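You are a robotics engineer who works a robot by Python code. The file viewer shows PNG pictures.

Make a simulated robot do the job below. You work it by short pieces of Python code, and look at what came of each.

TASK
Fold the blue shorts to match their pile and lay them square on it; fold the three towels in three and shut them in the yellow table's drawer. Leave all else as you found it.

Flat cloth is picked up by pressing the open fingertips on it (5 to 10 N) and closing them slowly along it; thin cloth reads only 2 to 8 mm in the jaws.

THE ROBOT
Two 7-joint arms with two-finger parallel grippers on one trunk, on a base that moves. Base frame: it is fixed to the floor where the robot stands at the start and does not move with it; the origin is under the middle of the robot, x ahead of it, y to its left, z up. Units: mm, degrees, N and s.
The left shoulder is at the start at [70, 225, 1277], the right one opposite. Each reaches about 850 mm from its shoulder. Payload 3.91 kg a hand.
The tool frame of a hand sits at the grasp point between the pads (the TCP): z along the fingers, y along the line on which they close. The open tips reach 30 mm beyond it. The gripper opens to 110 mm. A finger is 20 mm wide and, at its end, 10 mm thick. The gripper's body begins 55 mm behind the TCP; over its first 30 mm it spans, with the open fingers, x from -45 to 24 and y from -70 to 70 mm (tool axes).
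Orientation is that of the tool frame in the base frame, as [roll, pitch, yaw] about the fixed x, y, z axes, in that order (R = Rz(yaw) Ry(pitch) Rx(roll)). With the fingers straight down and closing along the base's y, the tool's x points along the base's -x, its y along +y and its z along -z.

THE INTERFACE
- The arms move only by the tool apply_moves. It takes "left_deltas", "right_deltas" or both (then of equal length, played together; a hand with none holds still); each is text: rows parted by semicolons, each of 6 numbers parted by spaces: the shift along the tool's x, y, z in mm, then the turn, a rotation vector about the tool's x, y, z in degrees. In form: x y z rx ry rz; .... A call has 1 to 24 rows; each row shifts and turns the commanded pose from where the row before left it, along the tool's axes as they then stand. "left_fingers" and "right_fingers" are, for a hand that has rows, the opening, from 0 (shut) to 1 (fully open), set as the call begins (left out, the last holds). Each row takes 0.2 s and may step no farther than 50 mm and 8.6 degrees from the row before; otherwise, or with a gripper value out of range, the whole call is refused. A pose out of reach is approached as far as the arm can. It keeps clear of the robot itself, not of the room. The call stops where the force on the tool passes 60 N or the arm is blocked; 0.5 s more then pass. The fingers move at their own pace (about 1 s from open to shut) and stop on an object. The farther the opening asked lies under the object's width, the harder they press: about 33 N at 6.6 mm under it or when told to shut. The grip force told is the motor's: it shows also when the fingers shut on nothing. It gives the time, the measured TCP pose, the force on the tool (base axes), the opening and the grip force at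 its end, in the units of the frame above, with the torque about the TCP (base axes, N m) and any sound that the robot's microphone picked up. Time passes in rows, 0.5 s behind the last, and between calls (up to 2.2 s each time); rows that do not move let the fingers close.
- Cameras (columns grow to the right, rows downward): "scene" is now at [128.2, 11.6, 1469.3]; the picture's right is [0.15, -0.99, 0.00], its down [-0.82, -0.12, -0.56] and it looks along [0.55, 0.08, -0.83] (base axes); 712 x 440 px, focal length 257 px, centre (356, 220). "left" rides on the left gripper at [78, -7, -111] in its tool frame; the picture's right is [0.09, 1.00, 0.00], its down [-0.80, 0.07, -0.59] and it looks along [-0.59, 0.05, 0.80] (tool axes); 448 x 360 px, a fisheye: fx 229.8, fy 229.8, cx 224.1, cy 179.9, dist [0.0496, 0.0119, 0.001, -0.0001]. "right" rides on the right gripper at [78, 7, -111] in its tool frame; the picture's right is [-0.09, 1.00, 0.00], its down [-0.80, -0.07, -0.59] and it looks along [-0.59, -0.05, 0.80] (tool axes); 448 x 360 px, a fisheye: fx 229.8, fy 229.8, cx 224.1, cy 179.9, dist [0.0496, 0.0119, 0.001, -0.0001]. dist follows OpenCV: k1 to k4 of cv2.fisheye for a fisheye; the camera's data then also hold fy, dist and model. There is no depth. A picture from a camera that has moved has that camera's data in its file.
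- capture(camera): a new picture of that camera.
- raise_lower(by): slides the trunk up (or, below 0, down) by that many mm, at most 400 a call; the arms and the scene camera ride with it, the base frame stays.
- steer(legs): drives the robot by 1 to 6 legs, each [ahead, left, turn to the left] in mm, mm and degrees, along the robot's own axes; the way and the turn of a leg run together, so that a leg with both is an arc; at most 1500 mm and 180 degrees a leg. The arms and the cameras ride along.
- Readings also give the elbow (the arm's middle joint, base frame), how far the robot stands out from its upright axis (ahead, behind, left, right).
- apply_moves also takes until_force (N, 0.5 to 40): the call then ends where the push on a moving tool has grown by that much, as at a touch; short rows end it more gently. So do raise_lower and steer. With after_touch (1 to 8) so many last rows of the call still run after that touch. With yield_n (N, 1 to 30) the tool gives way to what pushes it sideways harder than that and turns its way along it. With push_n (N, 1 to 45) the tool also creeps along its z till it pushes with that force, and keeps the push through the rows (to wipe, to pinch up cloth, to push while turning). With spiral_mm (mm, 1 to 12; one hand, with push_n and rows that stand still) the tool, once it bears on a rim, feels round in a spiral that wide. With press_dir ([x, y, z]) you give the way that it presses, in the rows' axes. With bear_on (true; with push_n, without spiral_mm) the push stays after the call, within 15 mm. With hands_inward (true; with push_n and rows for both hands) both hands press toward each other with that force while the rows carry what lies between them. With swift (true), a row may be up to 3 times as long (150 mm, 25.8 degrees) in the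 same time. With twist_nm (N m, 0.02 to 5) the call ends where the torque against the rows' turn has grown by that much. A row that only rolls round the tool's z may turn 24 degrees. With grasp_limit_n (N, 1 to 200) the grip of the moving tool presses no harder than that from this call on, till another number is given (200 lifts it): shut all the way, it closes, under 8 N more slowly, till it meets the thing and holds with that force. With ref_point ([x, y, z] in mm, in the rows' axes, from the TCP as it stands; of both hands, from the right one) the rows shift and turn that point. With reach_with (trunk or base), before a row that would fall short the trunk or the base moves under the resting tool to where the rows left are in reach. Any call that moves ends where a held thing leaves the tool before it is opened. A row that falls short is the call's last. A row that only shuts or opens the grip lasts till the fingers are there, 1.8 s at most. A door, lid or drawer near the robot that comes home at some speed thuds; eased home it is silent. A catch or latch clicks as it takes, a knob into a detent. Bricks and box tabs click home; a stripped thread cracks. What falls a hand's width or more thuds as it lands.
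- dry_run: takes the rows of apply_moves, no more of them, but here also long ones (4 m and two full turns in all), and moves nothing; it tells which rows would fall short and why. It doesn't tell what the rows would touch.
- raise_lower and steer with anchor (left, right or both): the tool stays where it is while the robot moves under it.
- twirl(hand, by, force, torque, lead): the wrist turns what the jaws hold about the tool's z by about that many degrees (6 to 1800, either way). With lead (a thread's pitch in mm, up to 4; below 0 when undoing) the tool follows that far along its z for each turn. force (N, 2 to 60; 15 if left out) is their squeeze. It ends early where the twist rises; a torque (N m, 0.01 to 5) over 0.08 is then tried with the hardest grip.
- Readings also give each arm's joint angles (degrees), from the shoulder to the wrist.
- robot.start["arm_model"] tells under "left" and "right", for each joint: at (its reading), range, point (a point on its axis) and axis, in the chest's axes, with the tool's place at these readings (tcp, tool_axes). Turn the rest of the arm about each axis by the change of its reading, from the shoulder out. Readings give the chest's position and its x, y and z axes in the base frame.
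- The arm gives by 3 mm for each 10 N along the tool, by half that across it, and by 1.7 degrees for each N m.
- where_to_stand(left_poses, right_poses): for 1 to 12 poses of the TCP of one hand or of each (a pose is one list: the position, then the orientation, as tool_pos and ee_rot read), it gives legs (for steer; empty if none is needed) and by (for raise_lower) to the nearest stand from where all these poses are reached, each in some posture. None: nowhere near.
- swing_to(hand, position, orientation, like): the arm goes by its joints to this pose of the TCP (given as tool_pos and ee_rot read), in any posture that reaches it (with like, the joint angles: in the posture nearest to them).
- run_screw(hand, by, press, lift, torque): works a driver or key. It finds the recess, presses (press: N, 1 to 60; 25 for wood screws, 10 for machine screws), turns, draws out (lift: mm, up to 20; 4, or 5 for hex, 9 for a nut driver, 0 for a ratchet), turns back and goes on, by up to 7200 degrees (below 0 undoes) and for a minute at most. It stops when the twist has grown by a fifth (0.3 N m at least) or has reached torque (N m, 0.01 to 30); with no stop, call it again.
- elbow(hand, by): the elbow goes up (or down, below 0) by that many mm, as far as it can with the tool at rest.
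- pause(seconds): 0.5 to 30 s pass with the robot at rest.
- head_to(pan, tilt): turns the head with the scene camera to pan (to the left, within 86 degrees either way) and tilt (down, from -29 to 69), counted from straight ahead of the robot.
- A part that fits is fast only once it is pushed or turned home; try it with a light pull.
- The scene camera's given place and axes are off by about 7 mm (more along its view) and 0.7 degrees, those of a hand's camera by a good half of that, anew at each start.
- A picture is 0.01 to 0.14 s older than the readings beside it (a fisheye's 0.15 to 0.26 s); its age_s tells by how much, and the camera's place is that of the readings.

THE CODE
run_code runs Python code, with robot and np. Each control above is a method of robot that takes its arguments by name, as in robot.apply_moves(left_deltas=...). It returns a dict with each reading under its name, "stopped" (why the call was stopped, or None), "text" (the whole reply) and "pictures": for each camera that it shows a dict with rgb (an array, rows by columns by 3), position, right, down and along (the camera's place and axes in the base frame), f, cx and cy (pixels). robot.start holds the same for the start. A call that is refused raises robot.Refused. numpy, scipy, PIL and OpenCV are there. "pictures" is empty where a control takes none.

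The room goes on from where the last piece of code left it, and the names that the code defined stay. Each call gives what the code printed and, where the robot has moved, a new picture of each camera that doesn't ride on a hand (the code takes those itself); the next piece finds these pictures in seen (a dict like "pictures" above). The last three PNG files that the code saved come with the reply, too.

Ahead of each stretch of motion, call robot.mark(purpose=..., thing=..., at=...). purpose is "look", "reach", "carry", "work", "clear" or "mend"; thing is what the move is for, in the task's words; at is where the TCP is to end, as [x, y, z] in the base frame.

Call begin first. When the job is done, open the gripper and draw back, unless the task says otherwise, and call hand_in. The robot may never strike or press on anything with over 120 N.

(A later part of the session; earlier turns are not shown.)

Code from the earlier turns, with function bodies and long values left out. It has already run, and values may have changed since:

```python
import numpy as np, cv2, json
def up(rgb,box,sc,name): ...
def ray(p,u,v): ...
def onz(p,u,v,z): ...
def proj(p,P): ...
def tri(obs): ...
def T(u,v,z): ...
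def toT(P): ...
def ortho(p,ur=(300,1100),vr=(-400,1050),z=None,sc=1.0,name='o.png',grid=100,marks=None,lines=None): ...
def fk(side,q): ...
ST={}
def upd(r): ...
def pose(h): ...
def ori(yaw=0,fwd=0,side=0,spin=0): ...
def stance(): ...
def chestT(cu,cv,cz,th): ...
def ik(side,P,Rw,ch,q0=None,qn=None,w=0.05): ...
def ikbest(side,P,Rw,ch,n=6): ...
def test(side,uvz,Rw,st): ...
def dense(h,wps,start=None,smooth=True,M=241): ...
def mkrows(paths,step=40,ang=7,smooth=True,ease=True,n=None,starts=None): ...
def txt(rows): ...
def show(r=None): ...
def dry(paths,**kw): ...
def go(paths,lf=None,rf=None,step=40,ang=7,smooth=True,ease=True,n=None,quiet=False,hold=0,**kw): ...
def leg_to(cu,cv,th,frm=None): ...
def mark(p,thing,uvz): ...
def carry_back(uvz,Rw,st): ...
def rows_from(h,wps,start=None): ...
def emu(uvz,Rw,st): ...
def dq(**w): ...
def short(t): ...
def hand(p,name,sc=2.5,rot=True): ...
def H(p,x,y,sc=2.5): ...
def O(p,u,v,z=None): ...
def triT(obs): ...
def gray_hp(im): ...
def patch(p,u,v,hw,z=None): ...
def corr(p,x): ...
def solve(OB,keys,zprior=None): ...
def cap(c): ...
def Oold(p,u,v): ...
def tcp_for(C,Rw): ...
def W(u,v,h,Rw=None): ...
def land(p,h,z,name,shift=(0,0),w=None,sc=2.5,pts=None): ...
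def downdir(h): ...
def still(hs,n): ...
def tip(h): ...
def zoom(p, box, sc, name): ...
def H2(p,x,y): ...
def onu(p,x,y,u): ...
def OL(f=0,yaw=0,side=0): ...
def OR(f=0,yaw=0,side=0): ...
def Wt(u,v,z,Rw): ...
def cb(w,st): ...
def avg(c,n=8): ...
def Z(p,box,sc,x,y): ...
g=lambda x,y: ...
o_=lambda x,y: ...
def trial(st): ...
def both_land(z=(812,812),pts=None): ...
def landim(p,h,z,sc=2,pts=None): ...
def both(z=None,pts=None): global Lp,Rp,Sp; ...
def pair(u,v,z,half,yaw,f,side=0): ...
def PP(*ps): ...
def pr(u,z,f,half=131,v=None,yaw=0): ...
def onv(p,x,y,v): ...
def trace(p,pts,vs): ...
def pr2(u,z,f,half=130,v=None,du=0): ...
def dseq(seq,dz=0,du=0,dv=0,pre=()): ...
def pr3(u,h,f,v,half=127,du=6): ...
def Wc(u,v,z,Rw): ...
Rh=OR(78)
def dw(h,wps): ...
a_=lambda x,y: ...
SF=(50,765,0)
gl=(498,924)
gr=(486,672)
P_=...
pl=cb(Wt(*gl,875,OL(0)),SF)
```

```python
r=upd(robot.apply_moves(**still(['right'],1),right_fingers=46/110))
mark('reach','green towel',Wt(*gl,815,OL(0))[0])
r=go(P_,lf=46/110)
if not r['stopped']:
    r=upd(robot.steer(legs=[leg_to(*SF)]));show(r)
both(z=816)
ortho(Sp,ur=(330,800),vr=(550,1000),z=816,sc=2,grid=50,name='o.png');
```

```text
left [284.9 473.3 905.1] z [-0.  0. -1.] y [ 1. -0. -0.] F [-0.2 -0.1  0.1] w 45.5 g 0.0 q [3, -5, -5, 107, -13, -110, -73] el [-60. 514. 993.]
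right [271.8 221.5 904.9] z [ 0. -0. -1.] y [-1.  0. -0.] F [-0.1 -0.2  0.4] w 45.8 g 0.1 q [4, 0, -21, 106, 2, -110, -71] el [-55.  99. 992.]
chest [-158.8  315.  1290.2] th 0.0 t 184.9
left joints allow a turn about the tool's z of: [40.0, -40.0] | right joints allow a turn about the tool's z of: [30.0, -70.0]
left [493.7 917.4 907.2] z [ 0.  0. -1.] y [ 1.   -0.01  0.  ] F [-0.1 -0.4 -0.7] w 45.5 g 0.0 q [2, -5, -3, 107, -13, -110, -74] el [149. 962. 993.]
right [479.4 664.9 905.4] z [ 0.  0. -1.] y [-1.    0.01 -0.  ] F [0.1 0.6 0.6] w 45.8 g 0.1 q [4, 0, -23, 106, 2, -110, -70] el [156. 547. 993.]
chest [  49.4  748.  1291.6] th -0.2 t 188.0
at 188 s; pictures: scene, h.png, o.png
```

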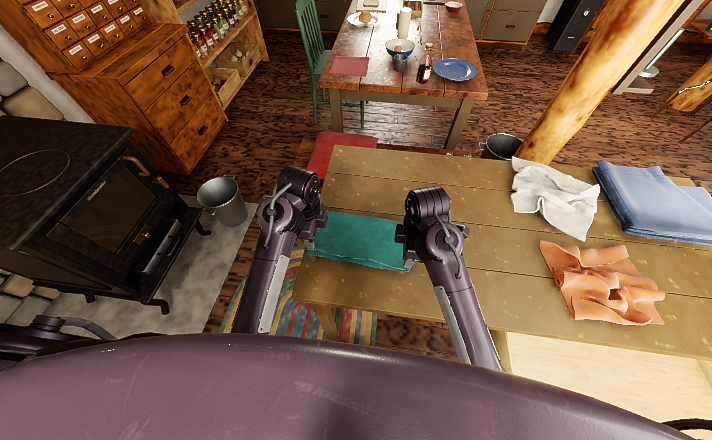

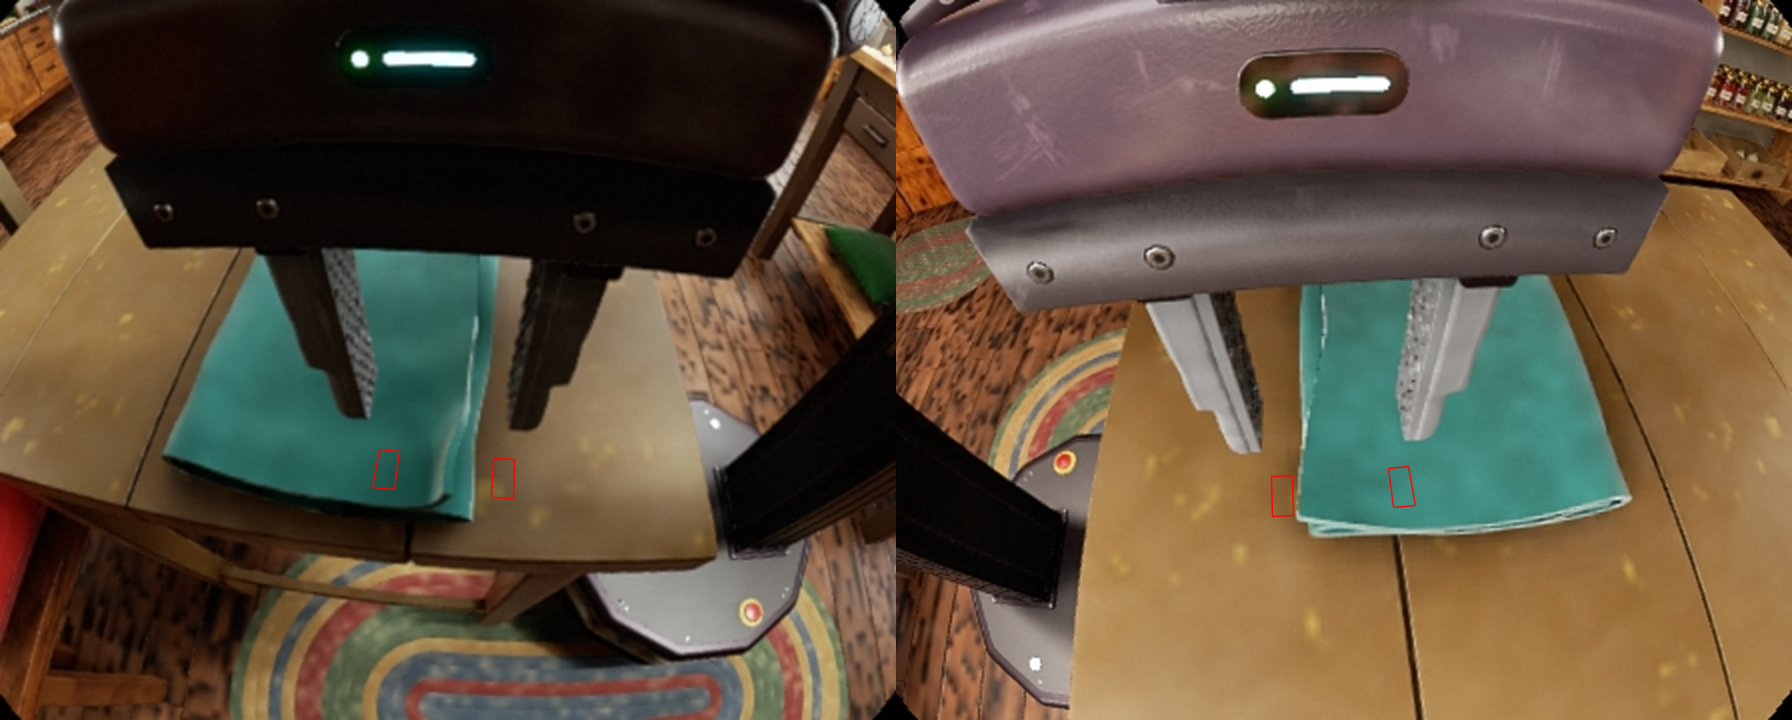

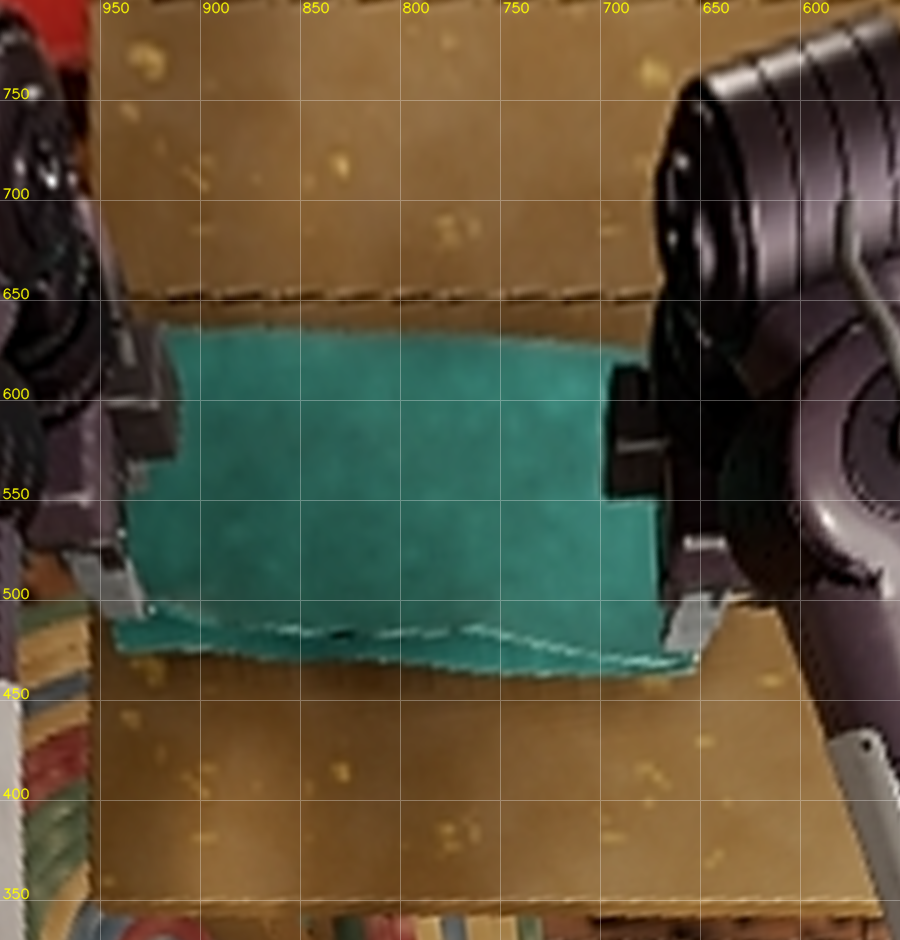

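```python
gl=(496,915);gr=(484,680)
go({'left':[Wt(*gl,816,OL(6))],'right':[Wt(*gr,816,OR(6))]},step=22,quiet=True)
r=upd(robot.apply_moves(**still(['left','right'],5),push_n=6,press_dir=None) if False else robot.apply_moves(**still(['left','right'],5),push_n=6));show(r);print(tip('left'),tip('right'))
both()
```

```text
left [493.7 917.2 838.1] z [ 0.11  0.   -0.99] y [0.99 0.   0.11] F [1.6 0.4 3. ] w 45.5 g 0.1 q [-4, 0, -6, 102, -13, -92, -70] el [119. 987. 990.]
right [481.4 682.4 840.3] z [ 0.1   0.   -0.99] y [-0.99 -0.   -0.1 ] F [-1.2 -0.2  3.2] w 45.8 g 0.0 q [1, 3, -27, 100, 3, -94, -65] el [140. 531. 991.]
chest [  49.3  750.2 1291.7] th -0.2 t 191.2
left joints allow a turn about the tool's z of: [150.0, -310.0] | right joints allow a turn about the tool's z of: [60.0, -160.0]
[496.97464109 917.22164065 808.27547108] [484.51492382 682.35817676 810.46434314]
at 191 s; pictures: scene, h.png
```

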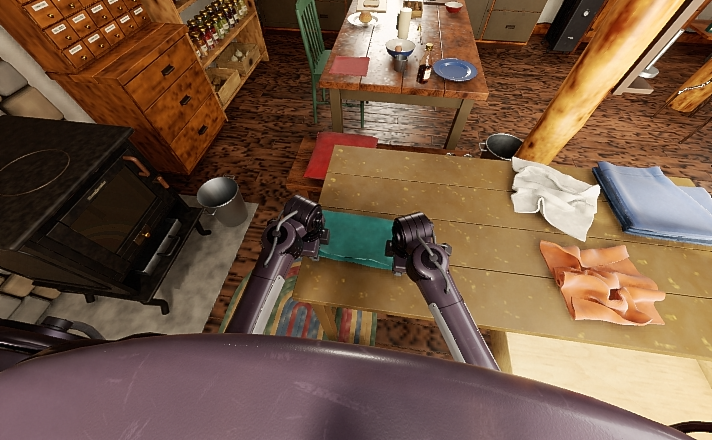

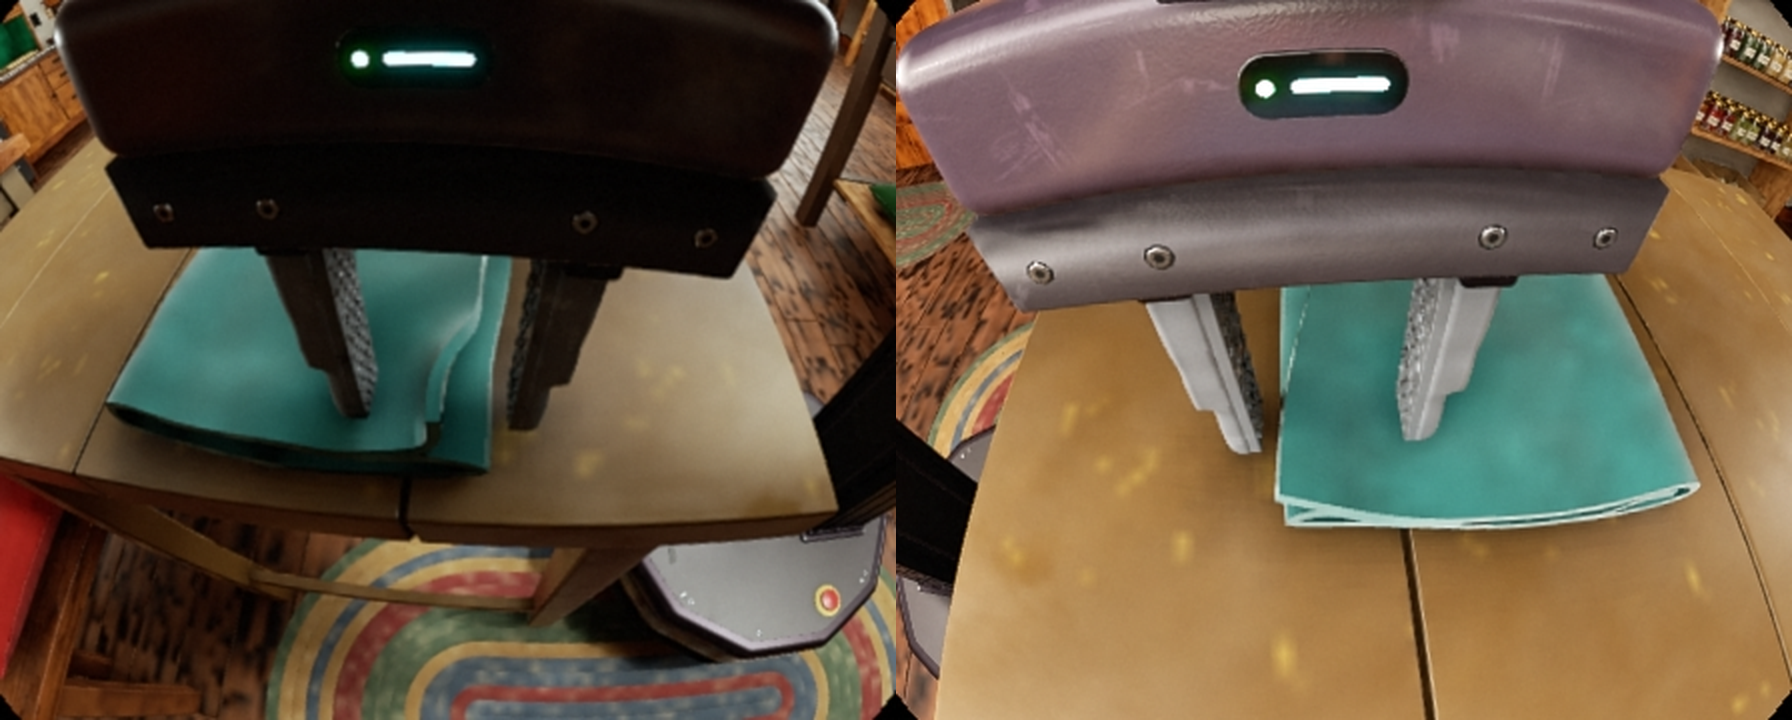

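```python
r=upd(robot.apply_moves(**still(['left','right'],3),push_n=7));print(ST['left_contact_force'],ST['right_contact_force'],tip('left'),tip('right'))
mark('work','green towel',Wt(*gl,810,OL(6))[0])
r=upd(robot.apply_moves(**still(['left','right'],3),left_fingers=0,right_fingers=0,push_n=7,grasp_limit_n=15));show(r);print(tip('left'),tip('right'))
both()
```

```text
[0.0, 0.8, 6.1] [-1.8, -0.4, 4.4] [497.33714311 917.33295795 806.68121675] [484.77854942 682.43061589 809.06986168]
left [495.2 916.9 839.1] z [ 0.11 -0.   -0.99] y [ 0.99 -0.    0.11] F [ 1.4 -0.5  7.2] w 7.6 g 17.1 q [-3, 0, -6, 102, -14, -92, -70] el [120. 986. 990.]
right [482.6 683.7 838.5] z [ 0.11  0.   -0.99] y [-0.99 -0.   -0.11] F [2.1 0.  7.4] w 14.5 g 14.8 q [1, 3, -28, 99, 2, -94, -65] el [141. 530. 991.]
chest [  48.9  750.  1291.7] th -0.2 t 196.1
left joints allow a turn about the tool's z of: [150.0, -310.0] | right joints allow a turn about the tool's z of: [300.0, -170.0]
[498.55195046 916.89356982 809.28696243] [485.91439201 683.71139832 808.68696243]
at 196 s; pictures: scene, h.png
```

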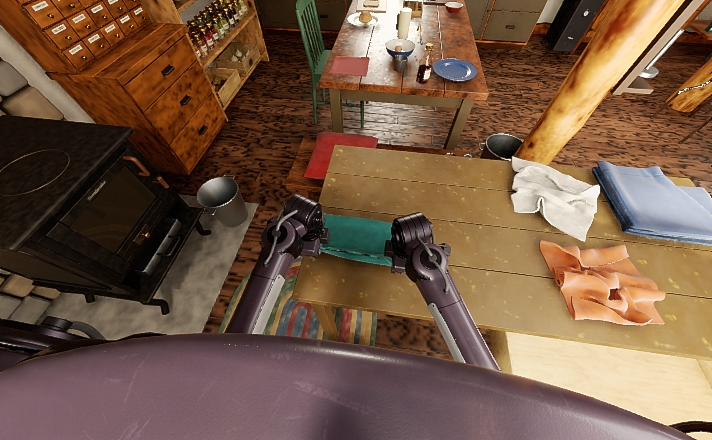

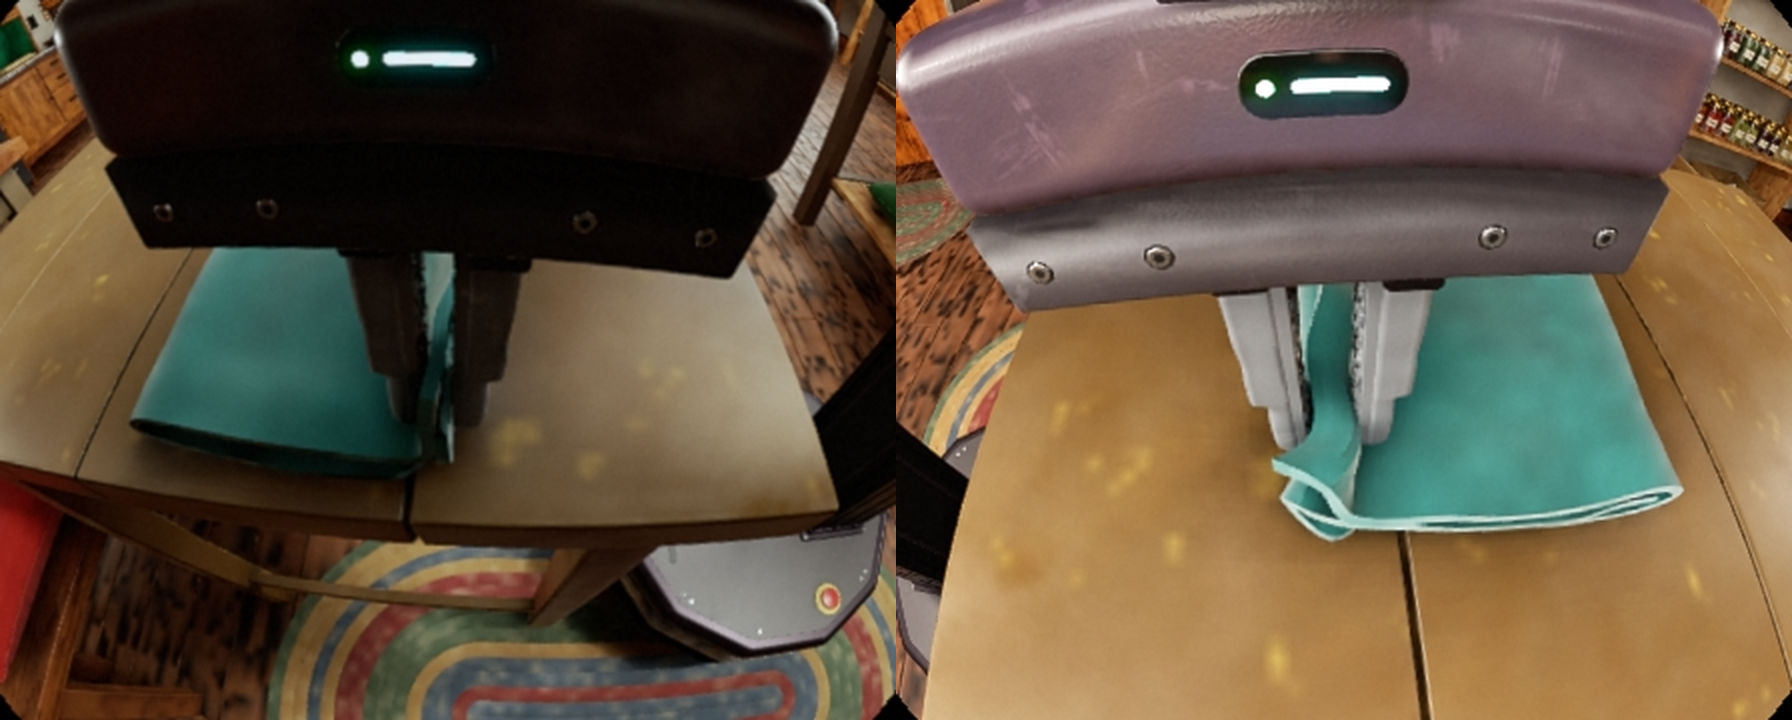

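```python
mark('carry','green towel',Wt(235,189,656,OL(20))[0])
SDW=(-130,72,0)
P_={'left':[Wt(505,917,880,OL(18)),cb(Wt(310,189,985,OL(45)),SDW)],'right':[Wt(495,683.5,880,OR(18)),cb(Wt(310,-45,985,OR(45)),SDW)]}
d=dry(P_,step=28)
c,th=stance();st=(SDW[0],SDW[1],c[2],0)
sq=[(310,985,45),(315,800,45),(325,765,45),(280,700,35),(235,656,20),(195,660,0),(220,800,10)]
print(short(dq(left=[(T(*w[0]),w[1]) for w in P_['left']]+[emu(*Wt(u,189,z,OL(f)),st) for u,z,f in sq],right=[(T(*w[0]),w[1]) for w in P_['right']]+[emu(*Wt(u,-45,z,OR(f)),st) for u,z,f in sq])['text']))
if 'every row' in d['text']: go(P_,step=28)
both()
```

```text
dry 8 every row is in reach
every row is in reach
left [ 468.6  865.5 1002.5] z [ 0.7  -0.   -0.72] y [ 0.72 -0.    0.7 ] F [ 0.3 -0.4 -1.3] w 7.1 g 13.1 q [14, 48, -51, 136, -4, -81, -20] el [ 182. 1202. 1088.]
right [ 467.9  630.4 1002.6] z [ 0.7  -0.   -0.72] y [-0.72  0.   -0.7 ] F [ 0.   0.  -2.2] w 14.5 g 14.0 q [15, 50, -54, 137, 7, -82, -30] el [ 178.  321. 1093.]
chest [  49.6  749.8 1291.6] th -0.2 t 198.8
left joints allow a turn about the tool's z of: [200.0, -240.0] | right joints allow a turn about the tool's z of: [260.0, -210.0]
at 199 s; pictures: scene, h.png
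```

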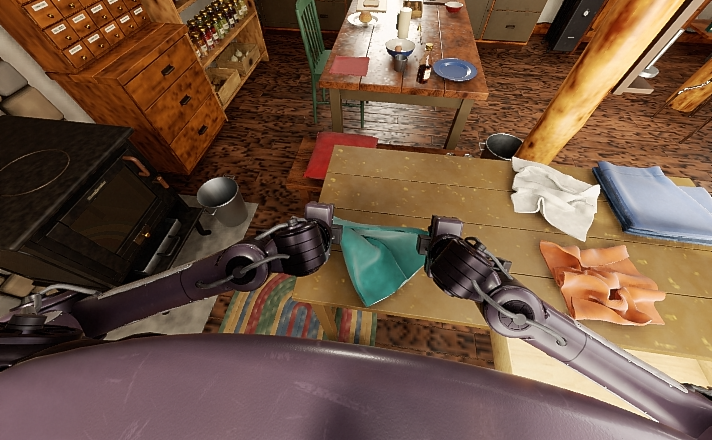

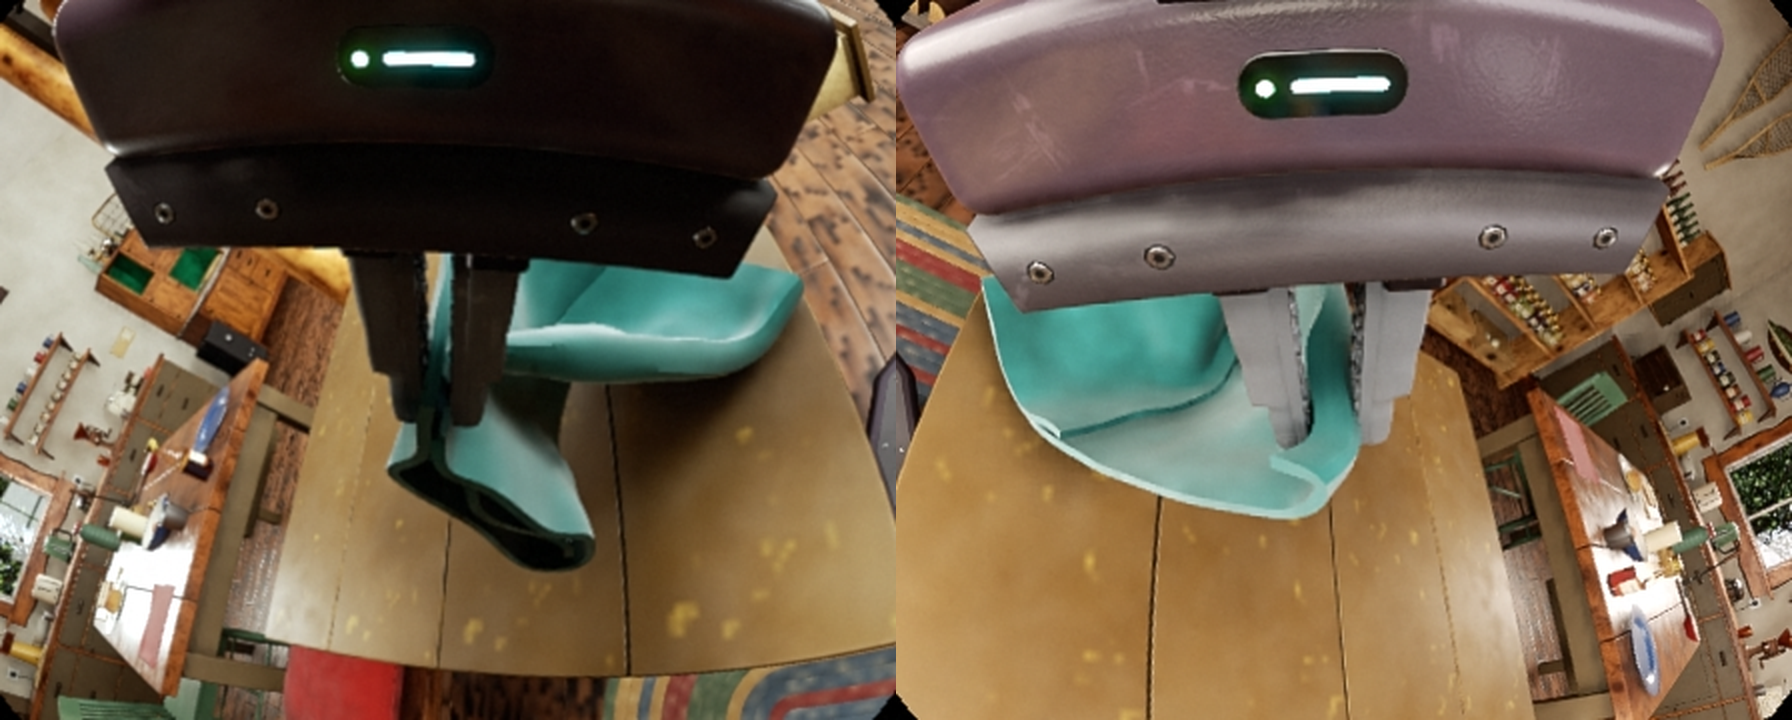

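```python
Sa=avg('scene',4);up(Sa['rgb'],(315,200,455,315),10,'a.png')
zoom(Rp,(60,260,500,540),6,'r.png')
La=avg('left',4); g_=np.clip((La['rgb']/255.)**0.7*255,0,255).astype(np.uint8); zoom(dict(rgb=g_),(360,240,820,590),6,'l.png')
print('bottom corner',triT([H2(Lp,798,273),H2(Rp,984-896,280),(Sp,367,306)]))
print('left far fold',onv(*H2(Lp,592,548),895).round())
print(tip('left'),tip('right'))
```

```text
bottom corner (array([349.7, 753.5, 828.6]), [2.1, 4.8, 5.3])
left far fold [488. 895. 880.]
[489.5608575  865.47394178 981.02921799] [488.87500074 630.36289522 981.12925069]
at 199 s; pictures: a.png, r.png, l.png
```

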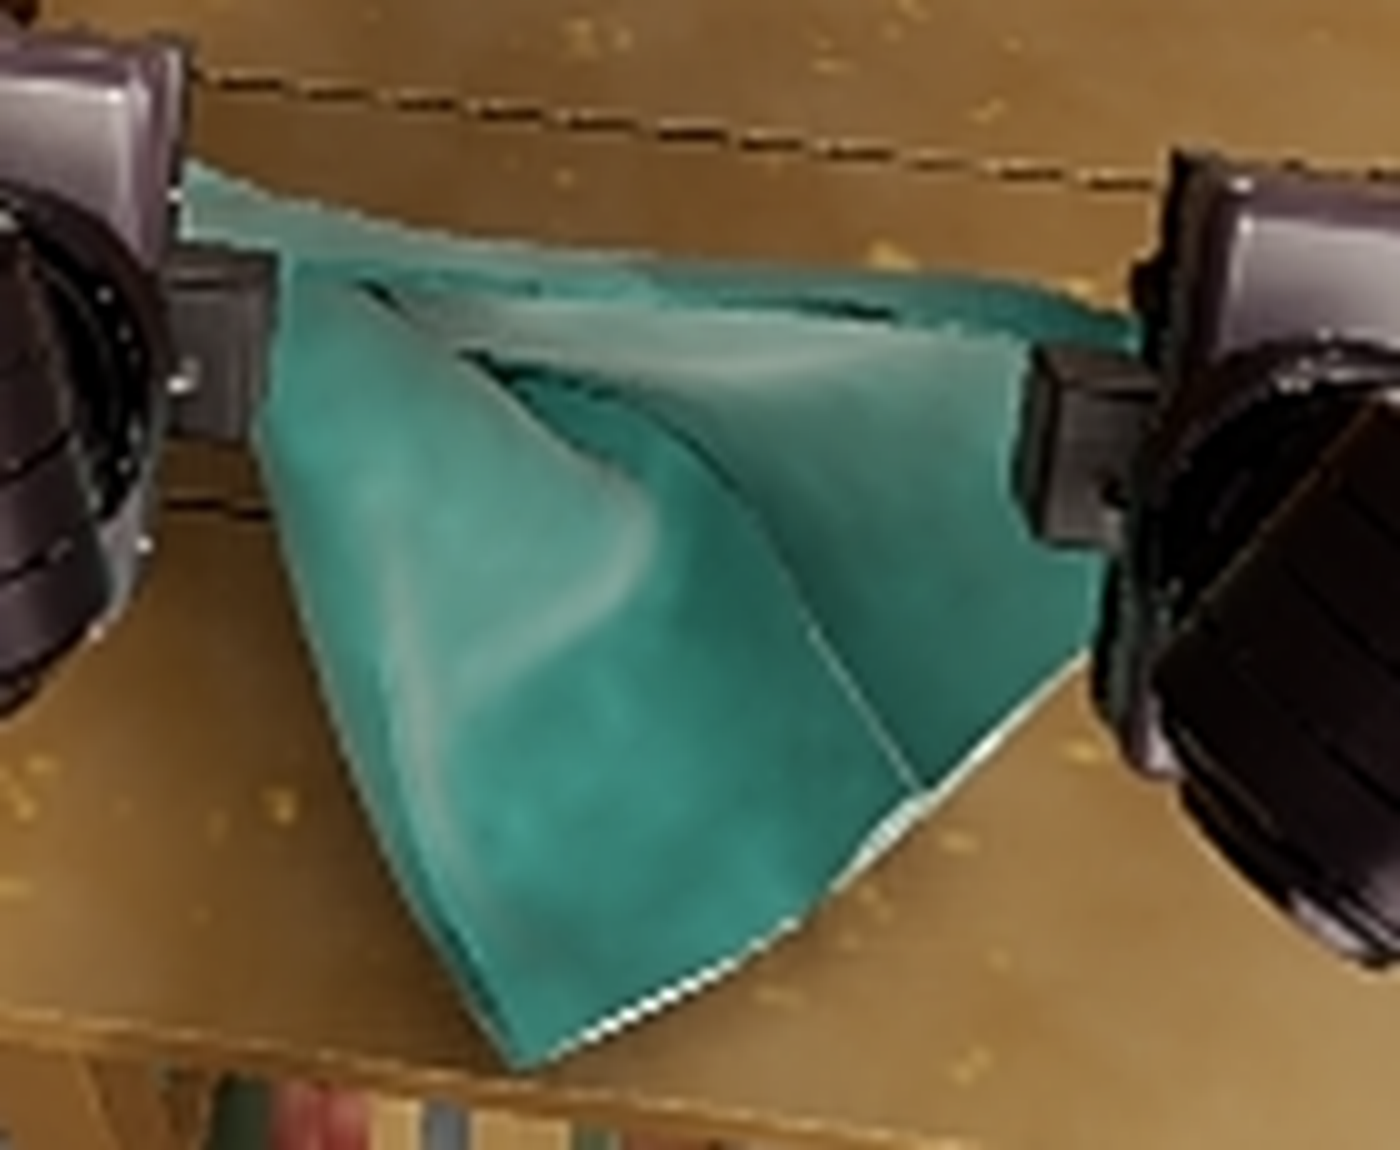

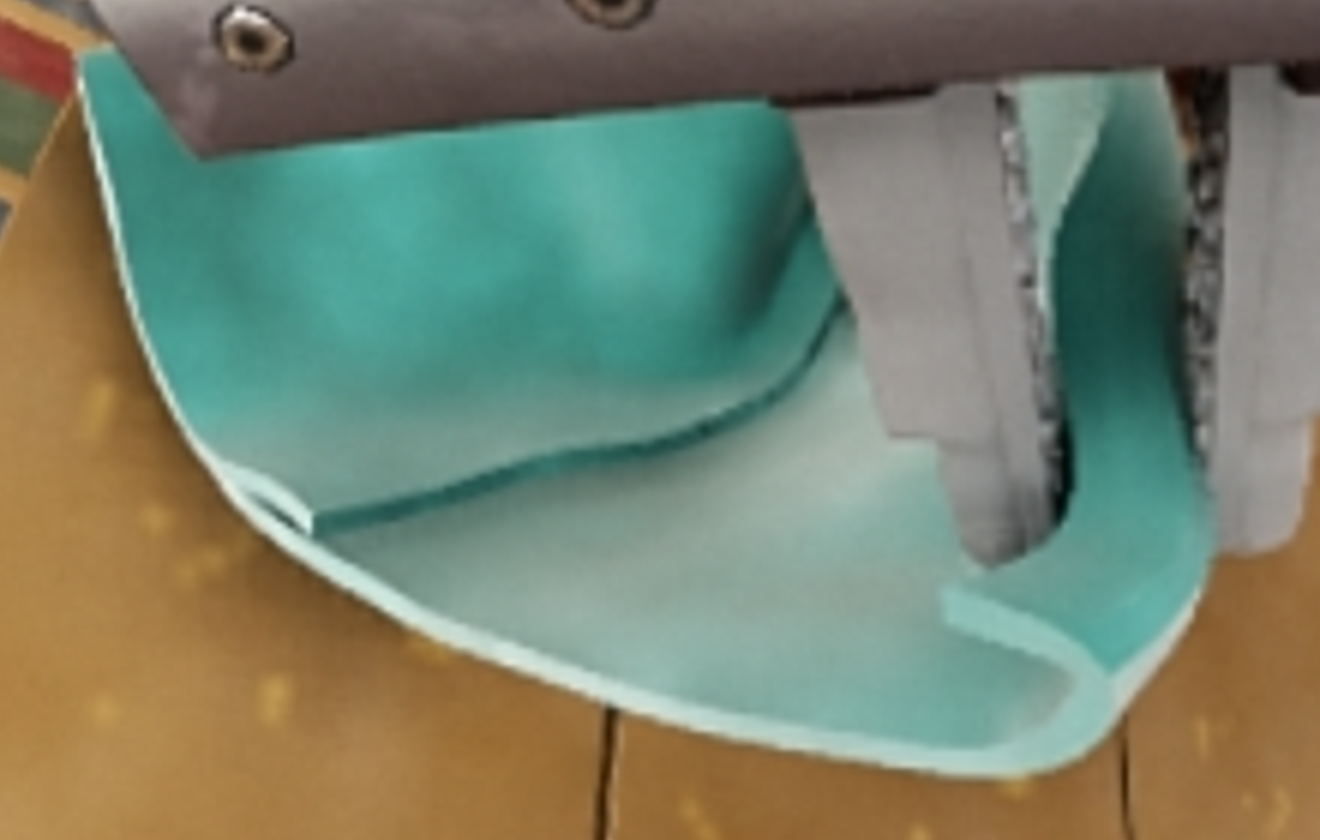

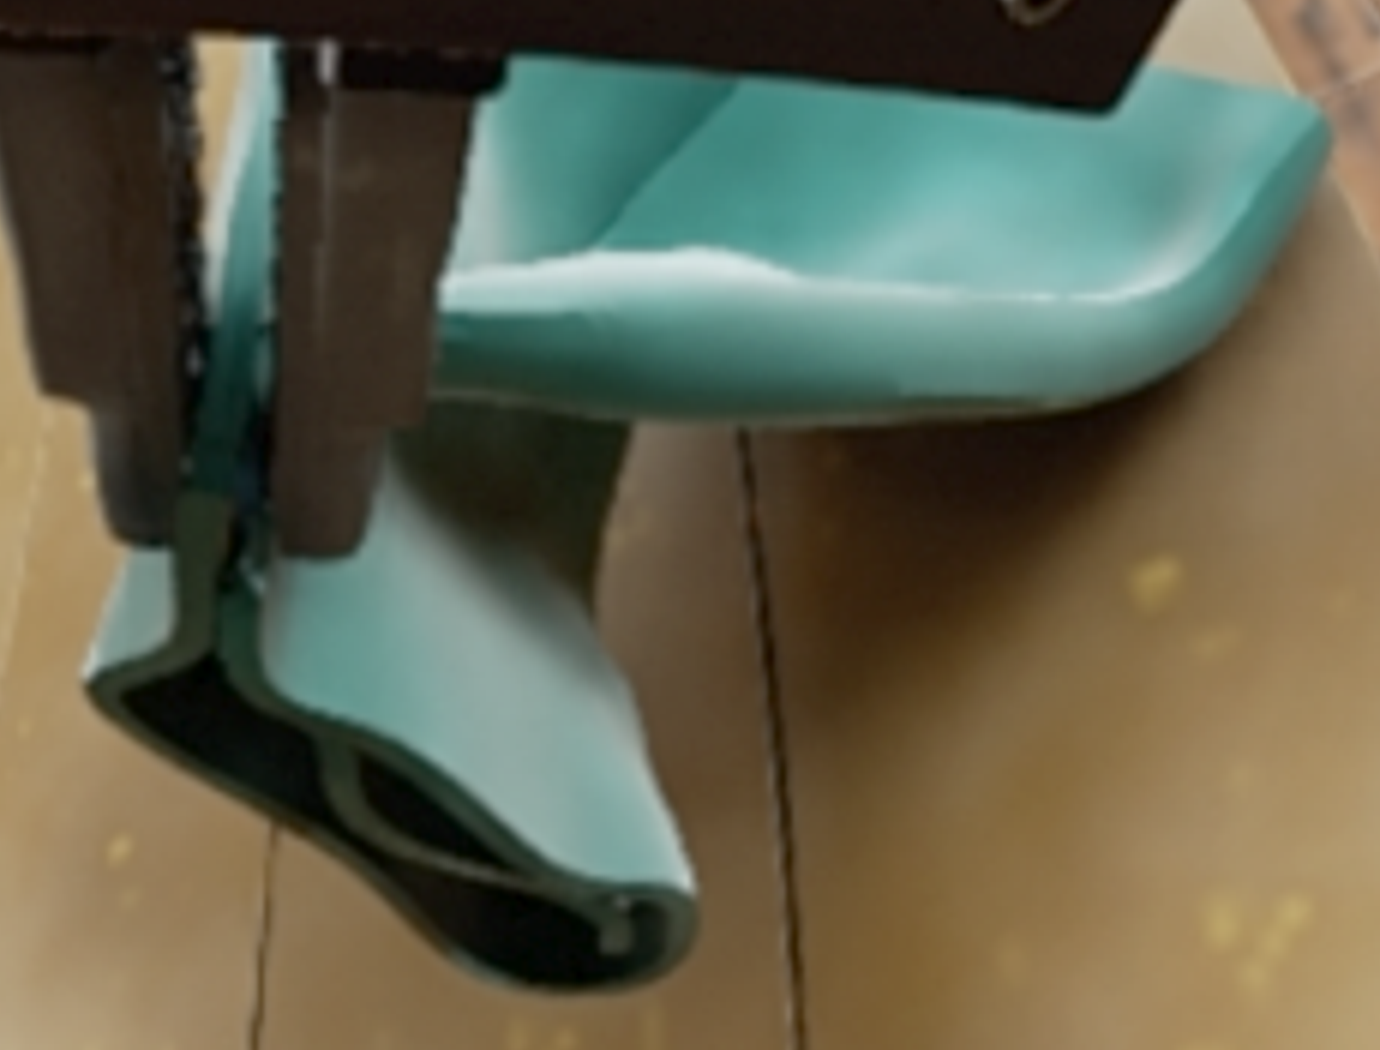

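```python
mark('mend','green towel',Wt(530,905,825,OL(10))[0])
P_={'left':[Wt(570,890,972,OL(35)),Wt(650,905,945,OL(25))],'right':[Wt(575,657,972,OR(35)),Wt(665,672,950,OR(25))]}
d=dry(P_,step=25)
go(P_,step=25)
both()
up(Sp['rgb'],(305,170,465,315),8,'a.png')
```

```text
dry 9 every row is in reach
left [637.5 905.4 973.3] z [ 0.43 -0.   -0.9 ] y [0.9  0.   0.43] F [1.2 1.4 0.2] w 6.9 g 12.6 q [18, 1, -8, 98, -16, -90, -66] el [ 227.  989. 1011.]
right [651.8 672.1 978.5] z [ 0.43 -0.   -0.9 ] y [-0.9  -0.   -0.43] F [ 0.6  0.  -0.6] w 14.3 g 13.7 q [25, 1, -23, 91, -4, -90, -64] el [ 260.  542. 1027.]
chest [  51.7  750.1 1291.6] th -0.2 t 202.1
left joints allow a turn about the tool's z of: [160.0, -320.0] | right joints allow a turn about the tool's z of: [190.0, -180.0]
at 202 s; pictures: scene, h.png, a.png
```

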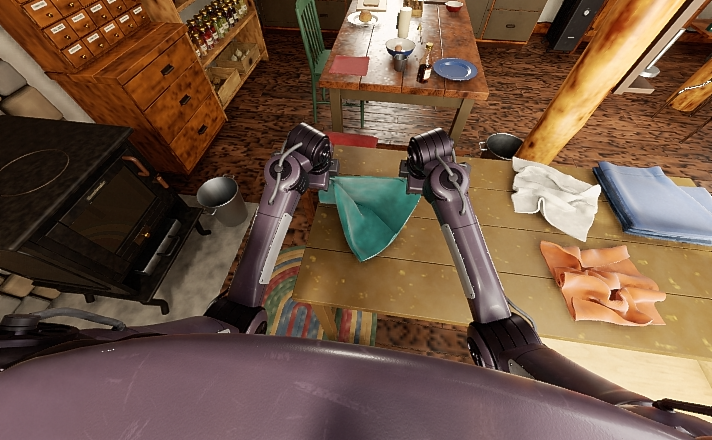

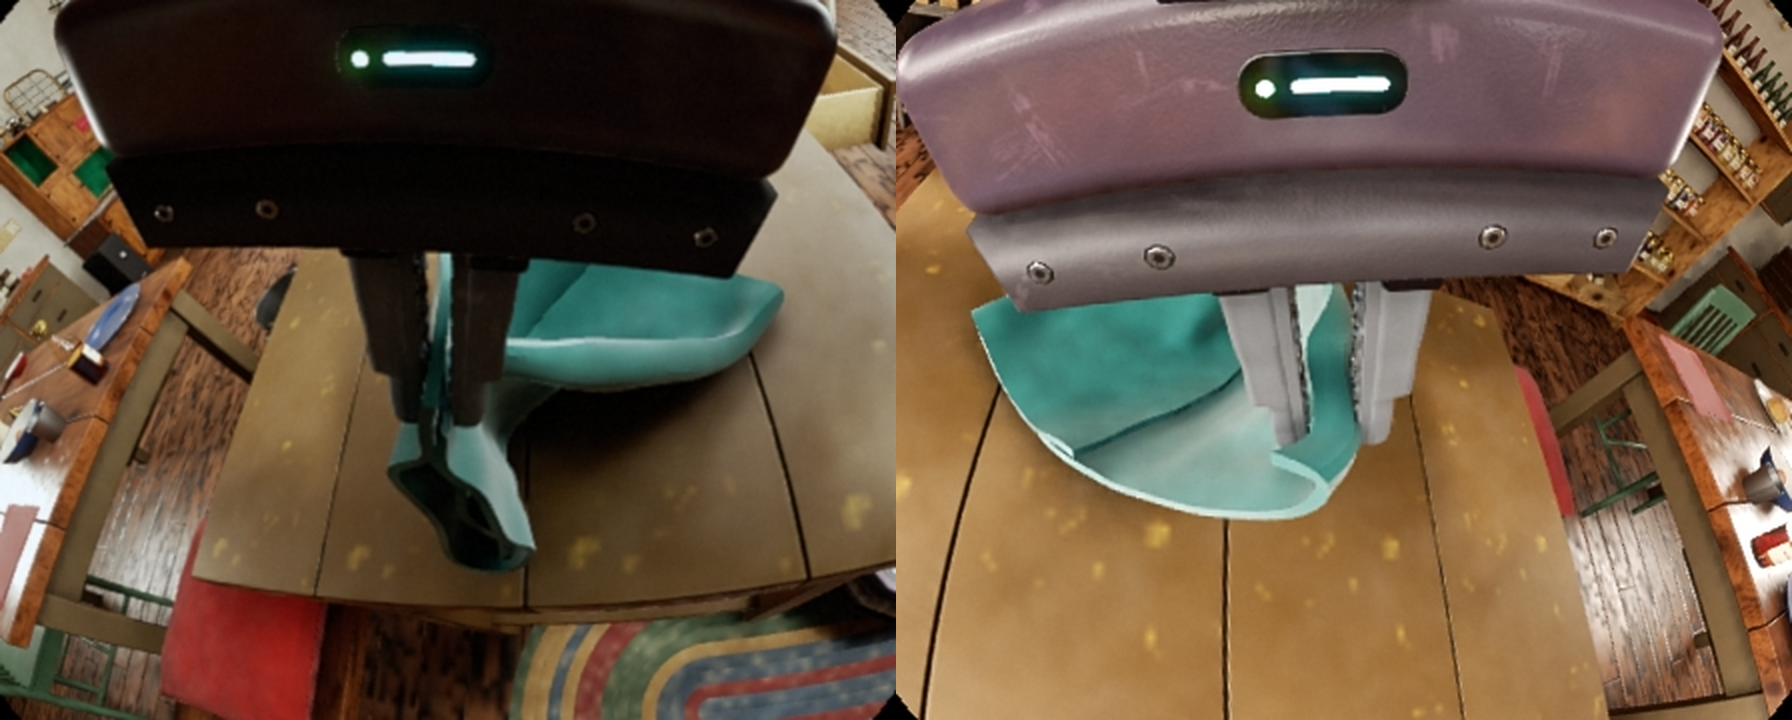

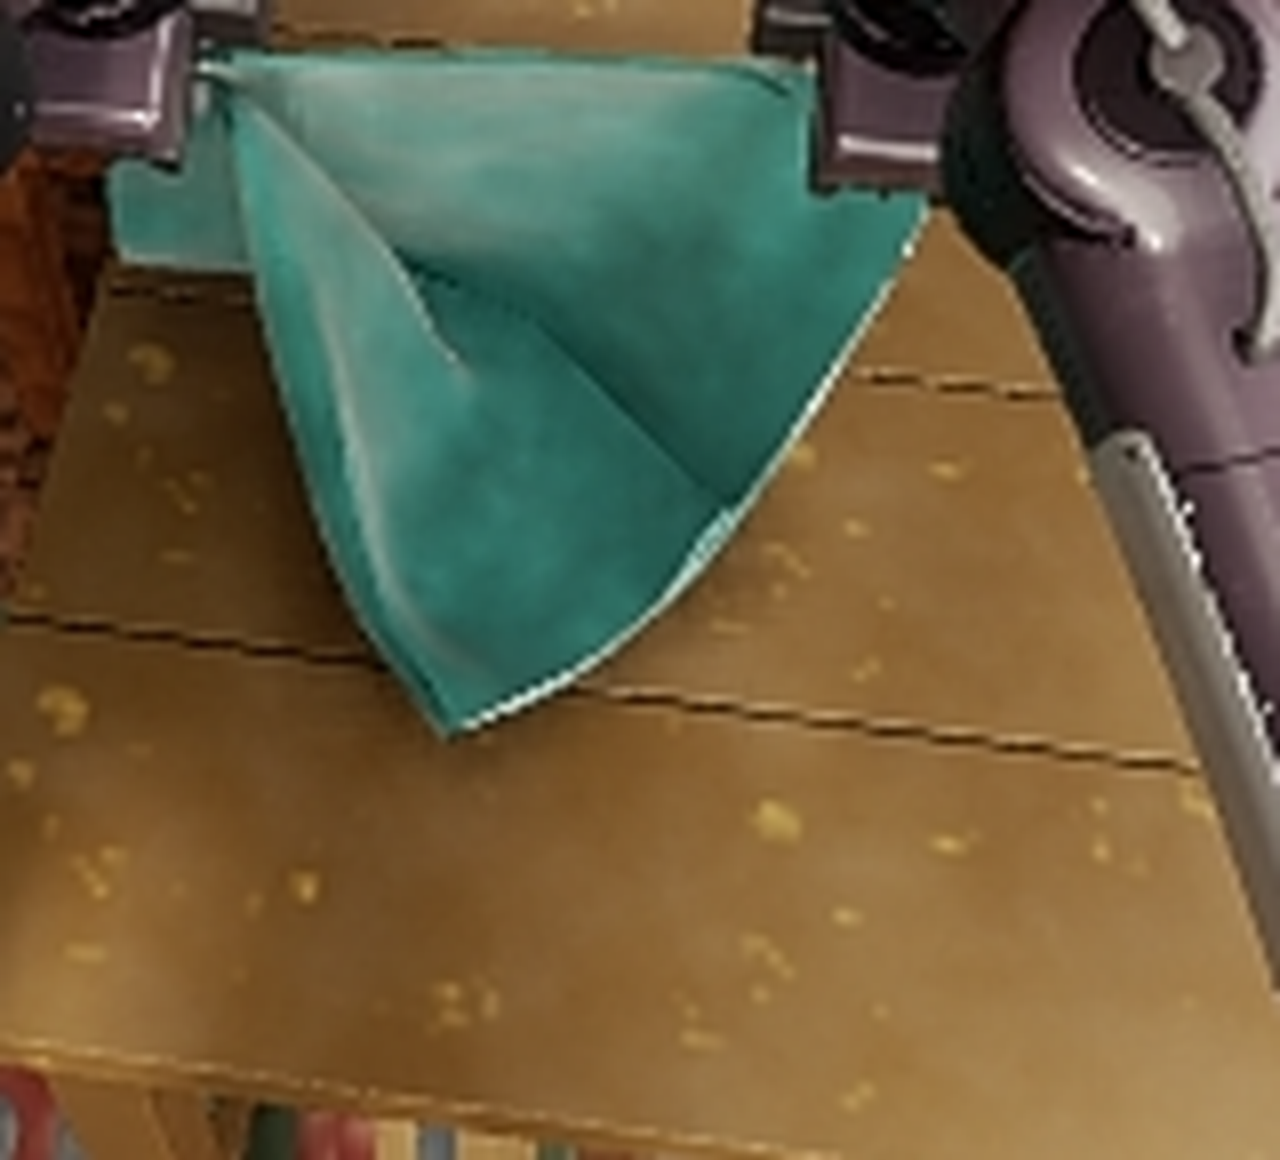

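```python
import inspect
print(tip('left'), tip('right'), stance())
both()
up(Sp['rgb'],(0,0,712,440),2,'s.png')
```

```text
[650.3199134  905.39050266 946.15522977] [664.65803908 672.04874043 951.37768875] (array([  51.6780049 ,  750.11378058, 1291.6       ]), np.float64(-0.21734721641240223))
at 202 s; pictures: h.png, s.png
```

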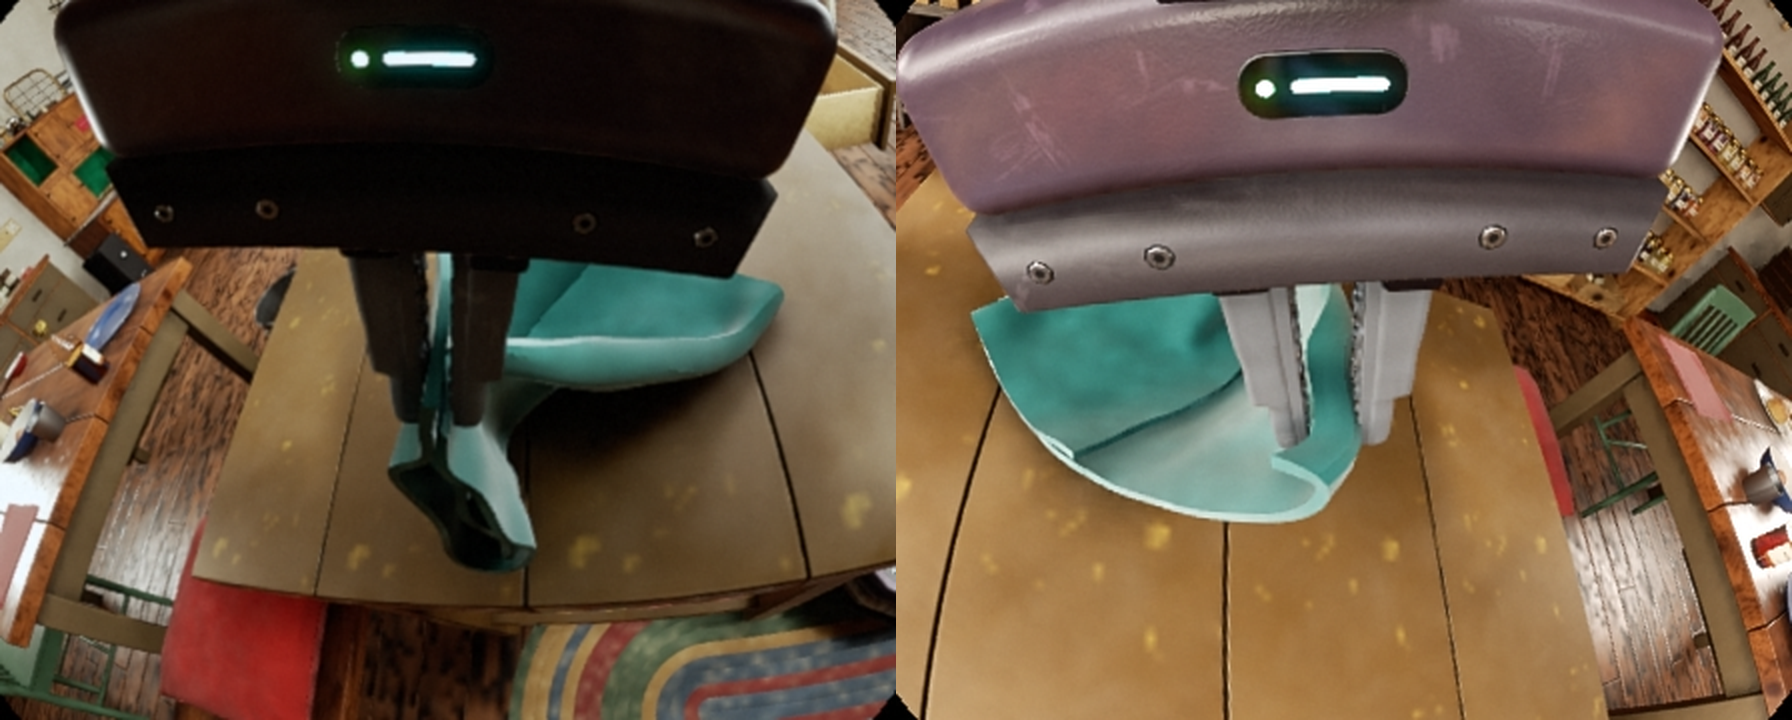

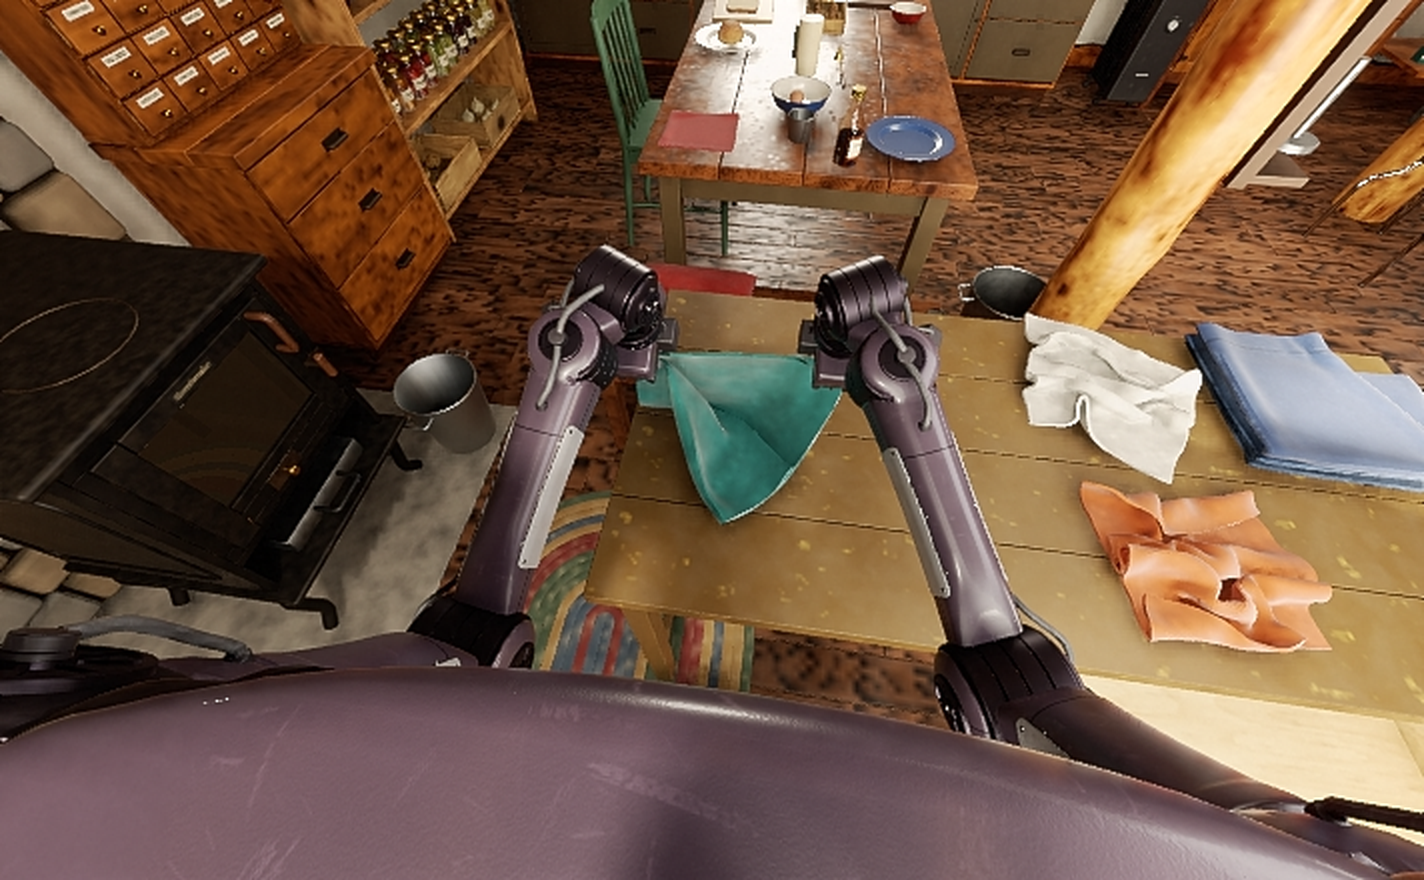

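```python
La=avg('left',6); Sa=avg('scene',6)
up(np.ascontiguousarray(La['rgb'][::-1,::-1]),(150,110,330,300),6,'l.png')
up(Sa['rgb'],(290,140,450,280),8,'s.png')
print(ST.keys())
```

```text
dict_keys(['stopped', 'clock', 'left_tool_pos', 'left_ee_rot', 'left_contact_force', 'left_torque', 'left_grip_width', 'left_gripper_force', 'left_joint angles', 'left_elbow', 'right_tool_pos', 'right_ee_rot', 'right_contact_force', 'right_torque', 'right_grip_width', 'right_gripper_force', 'right_joint angles', 'right_elbow', 'trunk travel left (down, up)', 'robot x, y, heading', 'stands out', 'chest position', 'chest axes', 'head pan, tilt', 'arm_model', "left joints allow a turn about the tool's z of", "right joints allow a turn about the tool's z of", 'left_mean force', 'right_mean force', 'left hand out of reach, approached as far as the arm can', 'stopped in row 9 (right hand)'])
at 202 s; pictures: l.png, s.png
```

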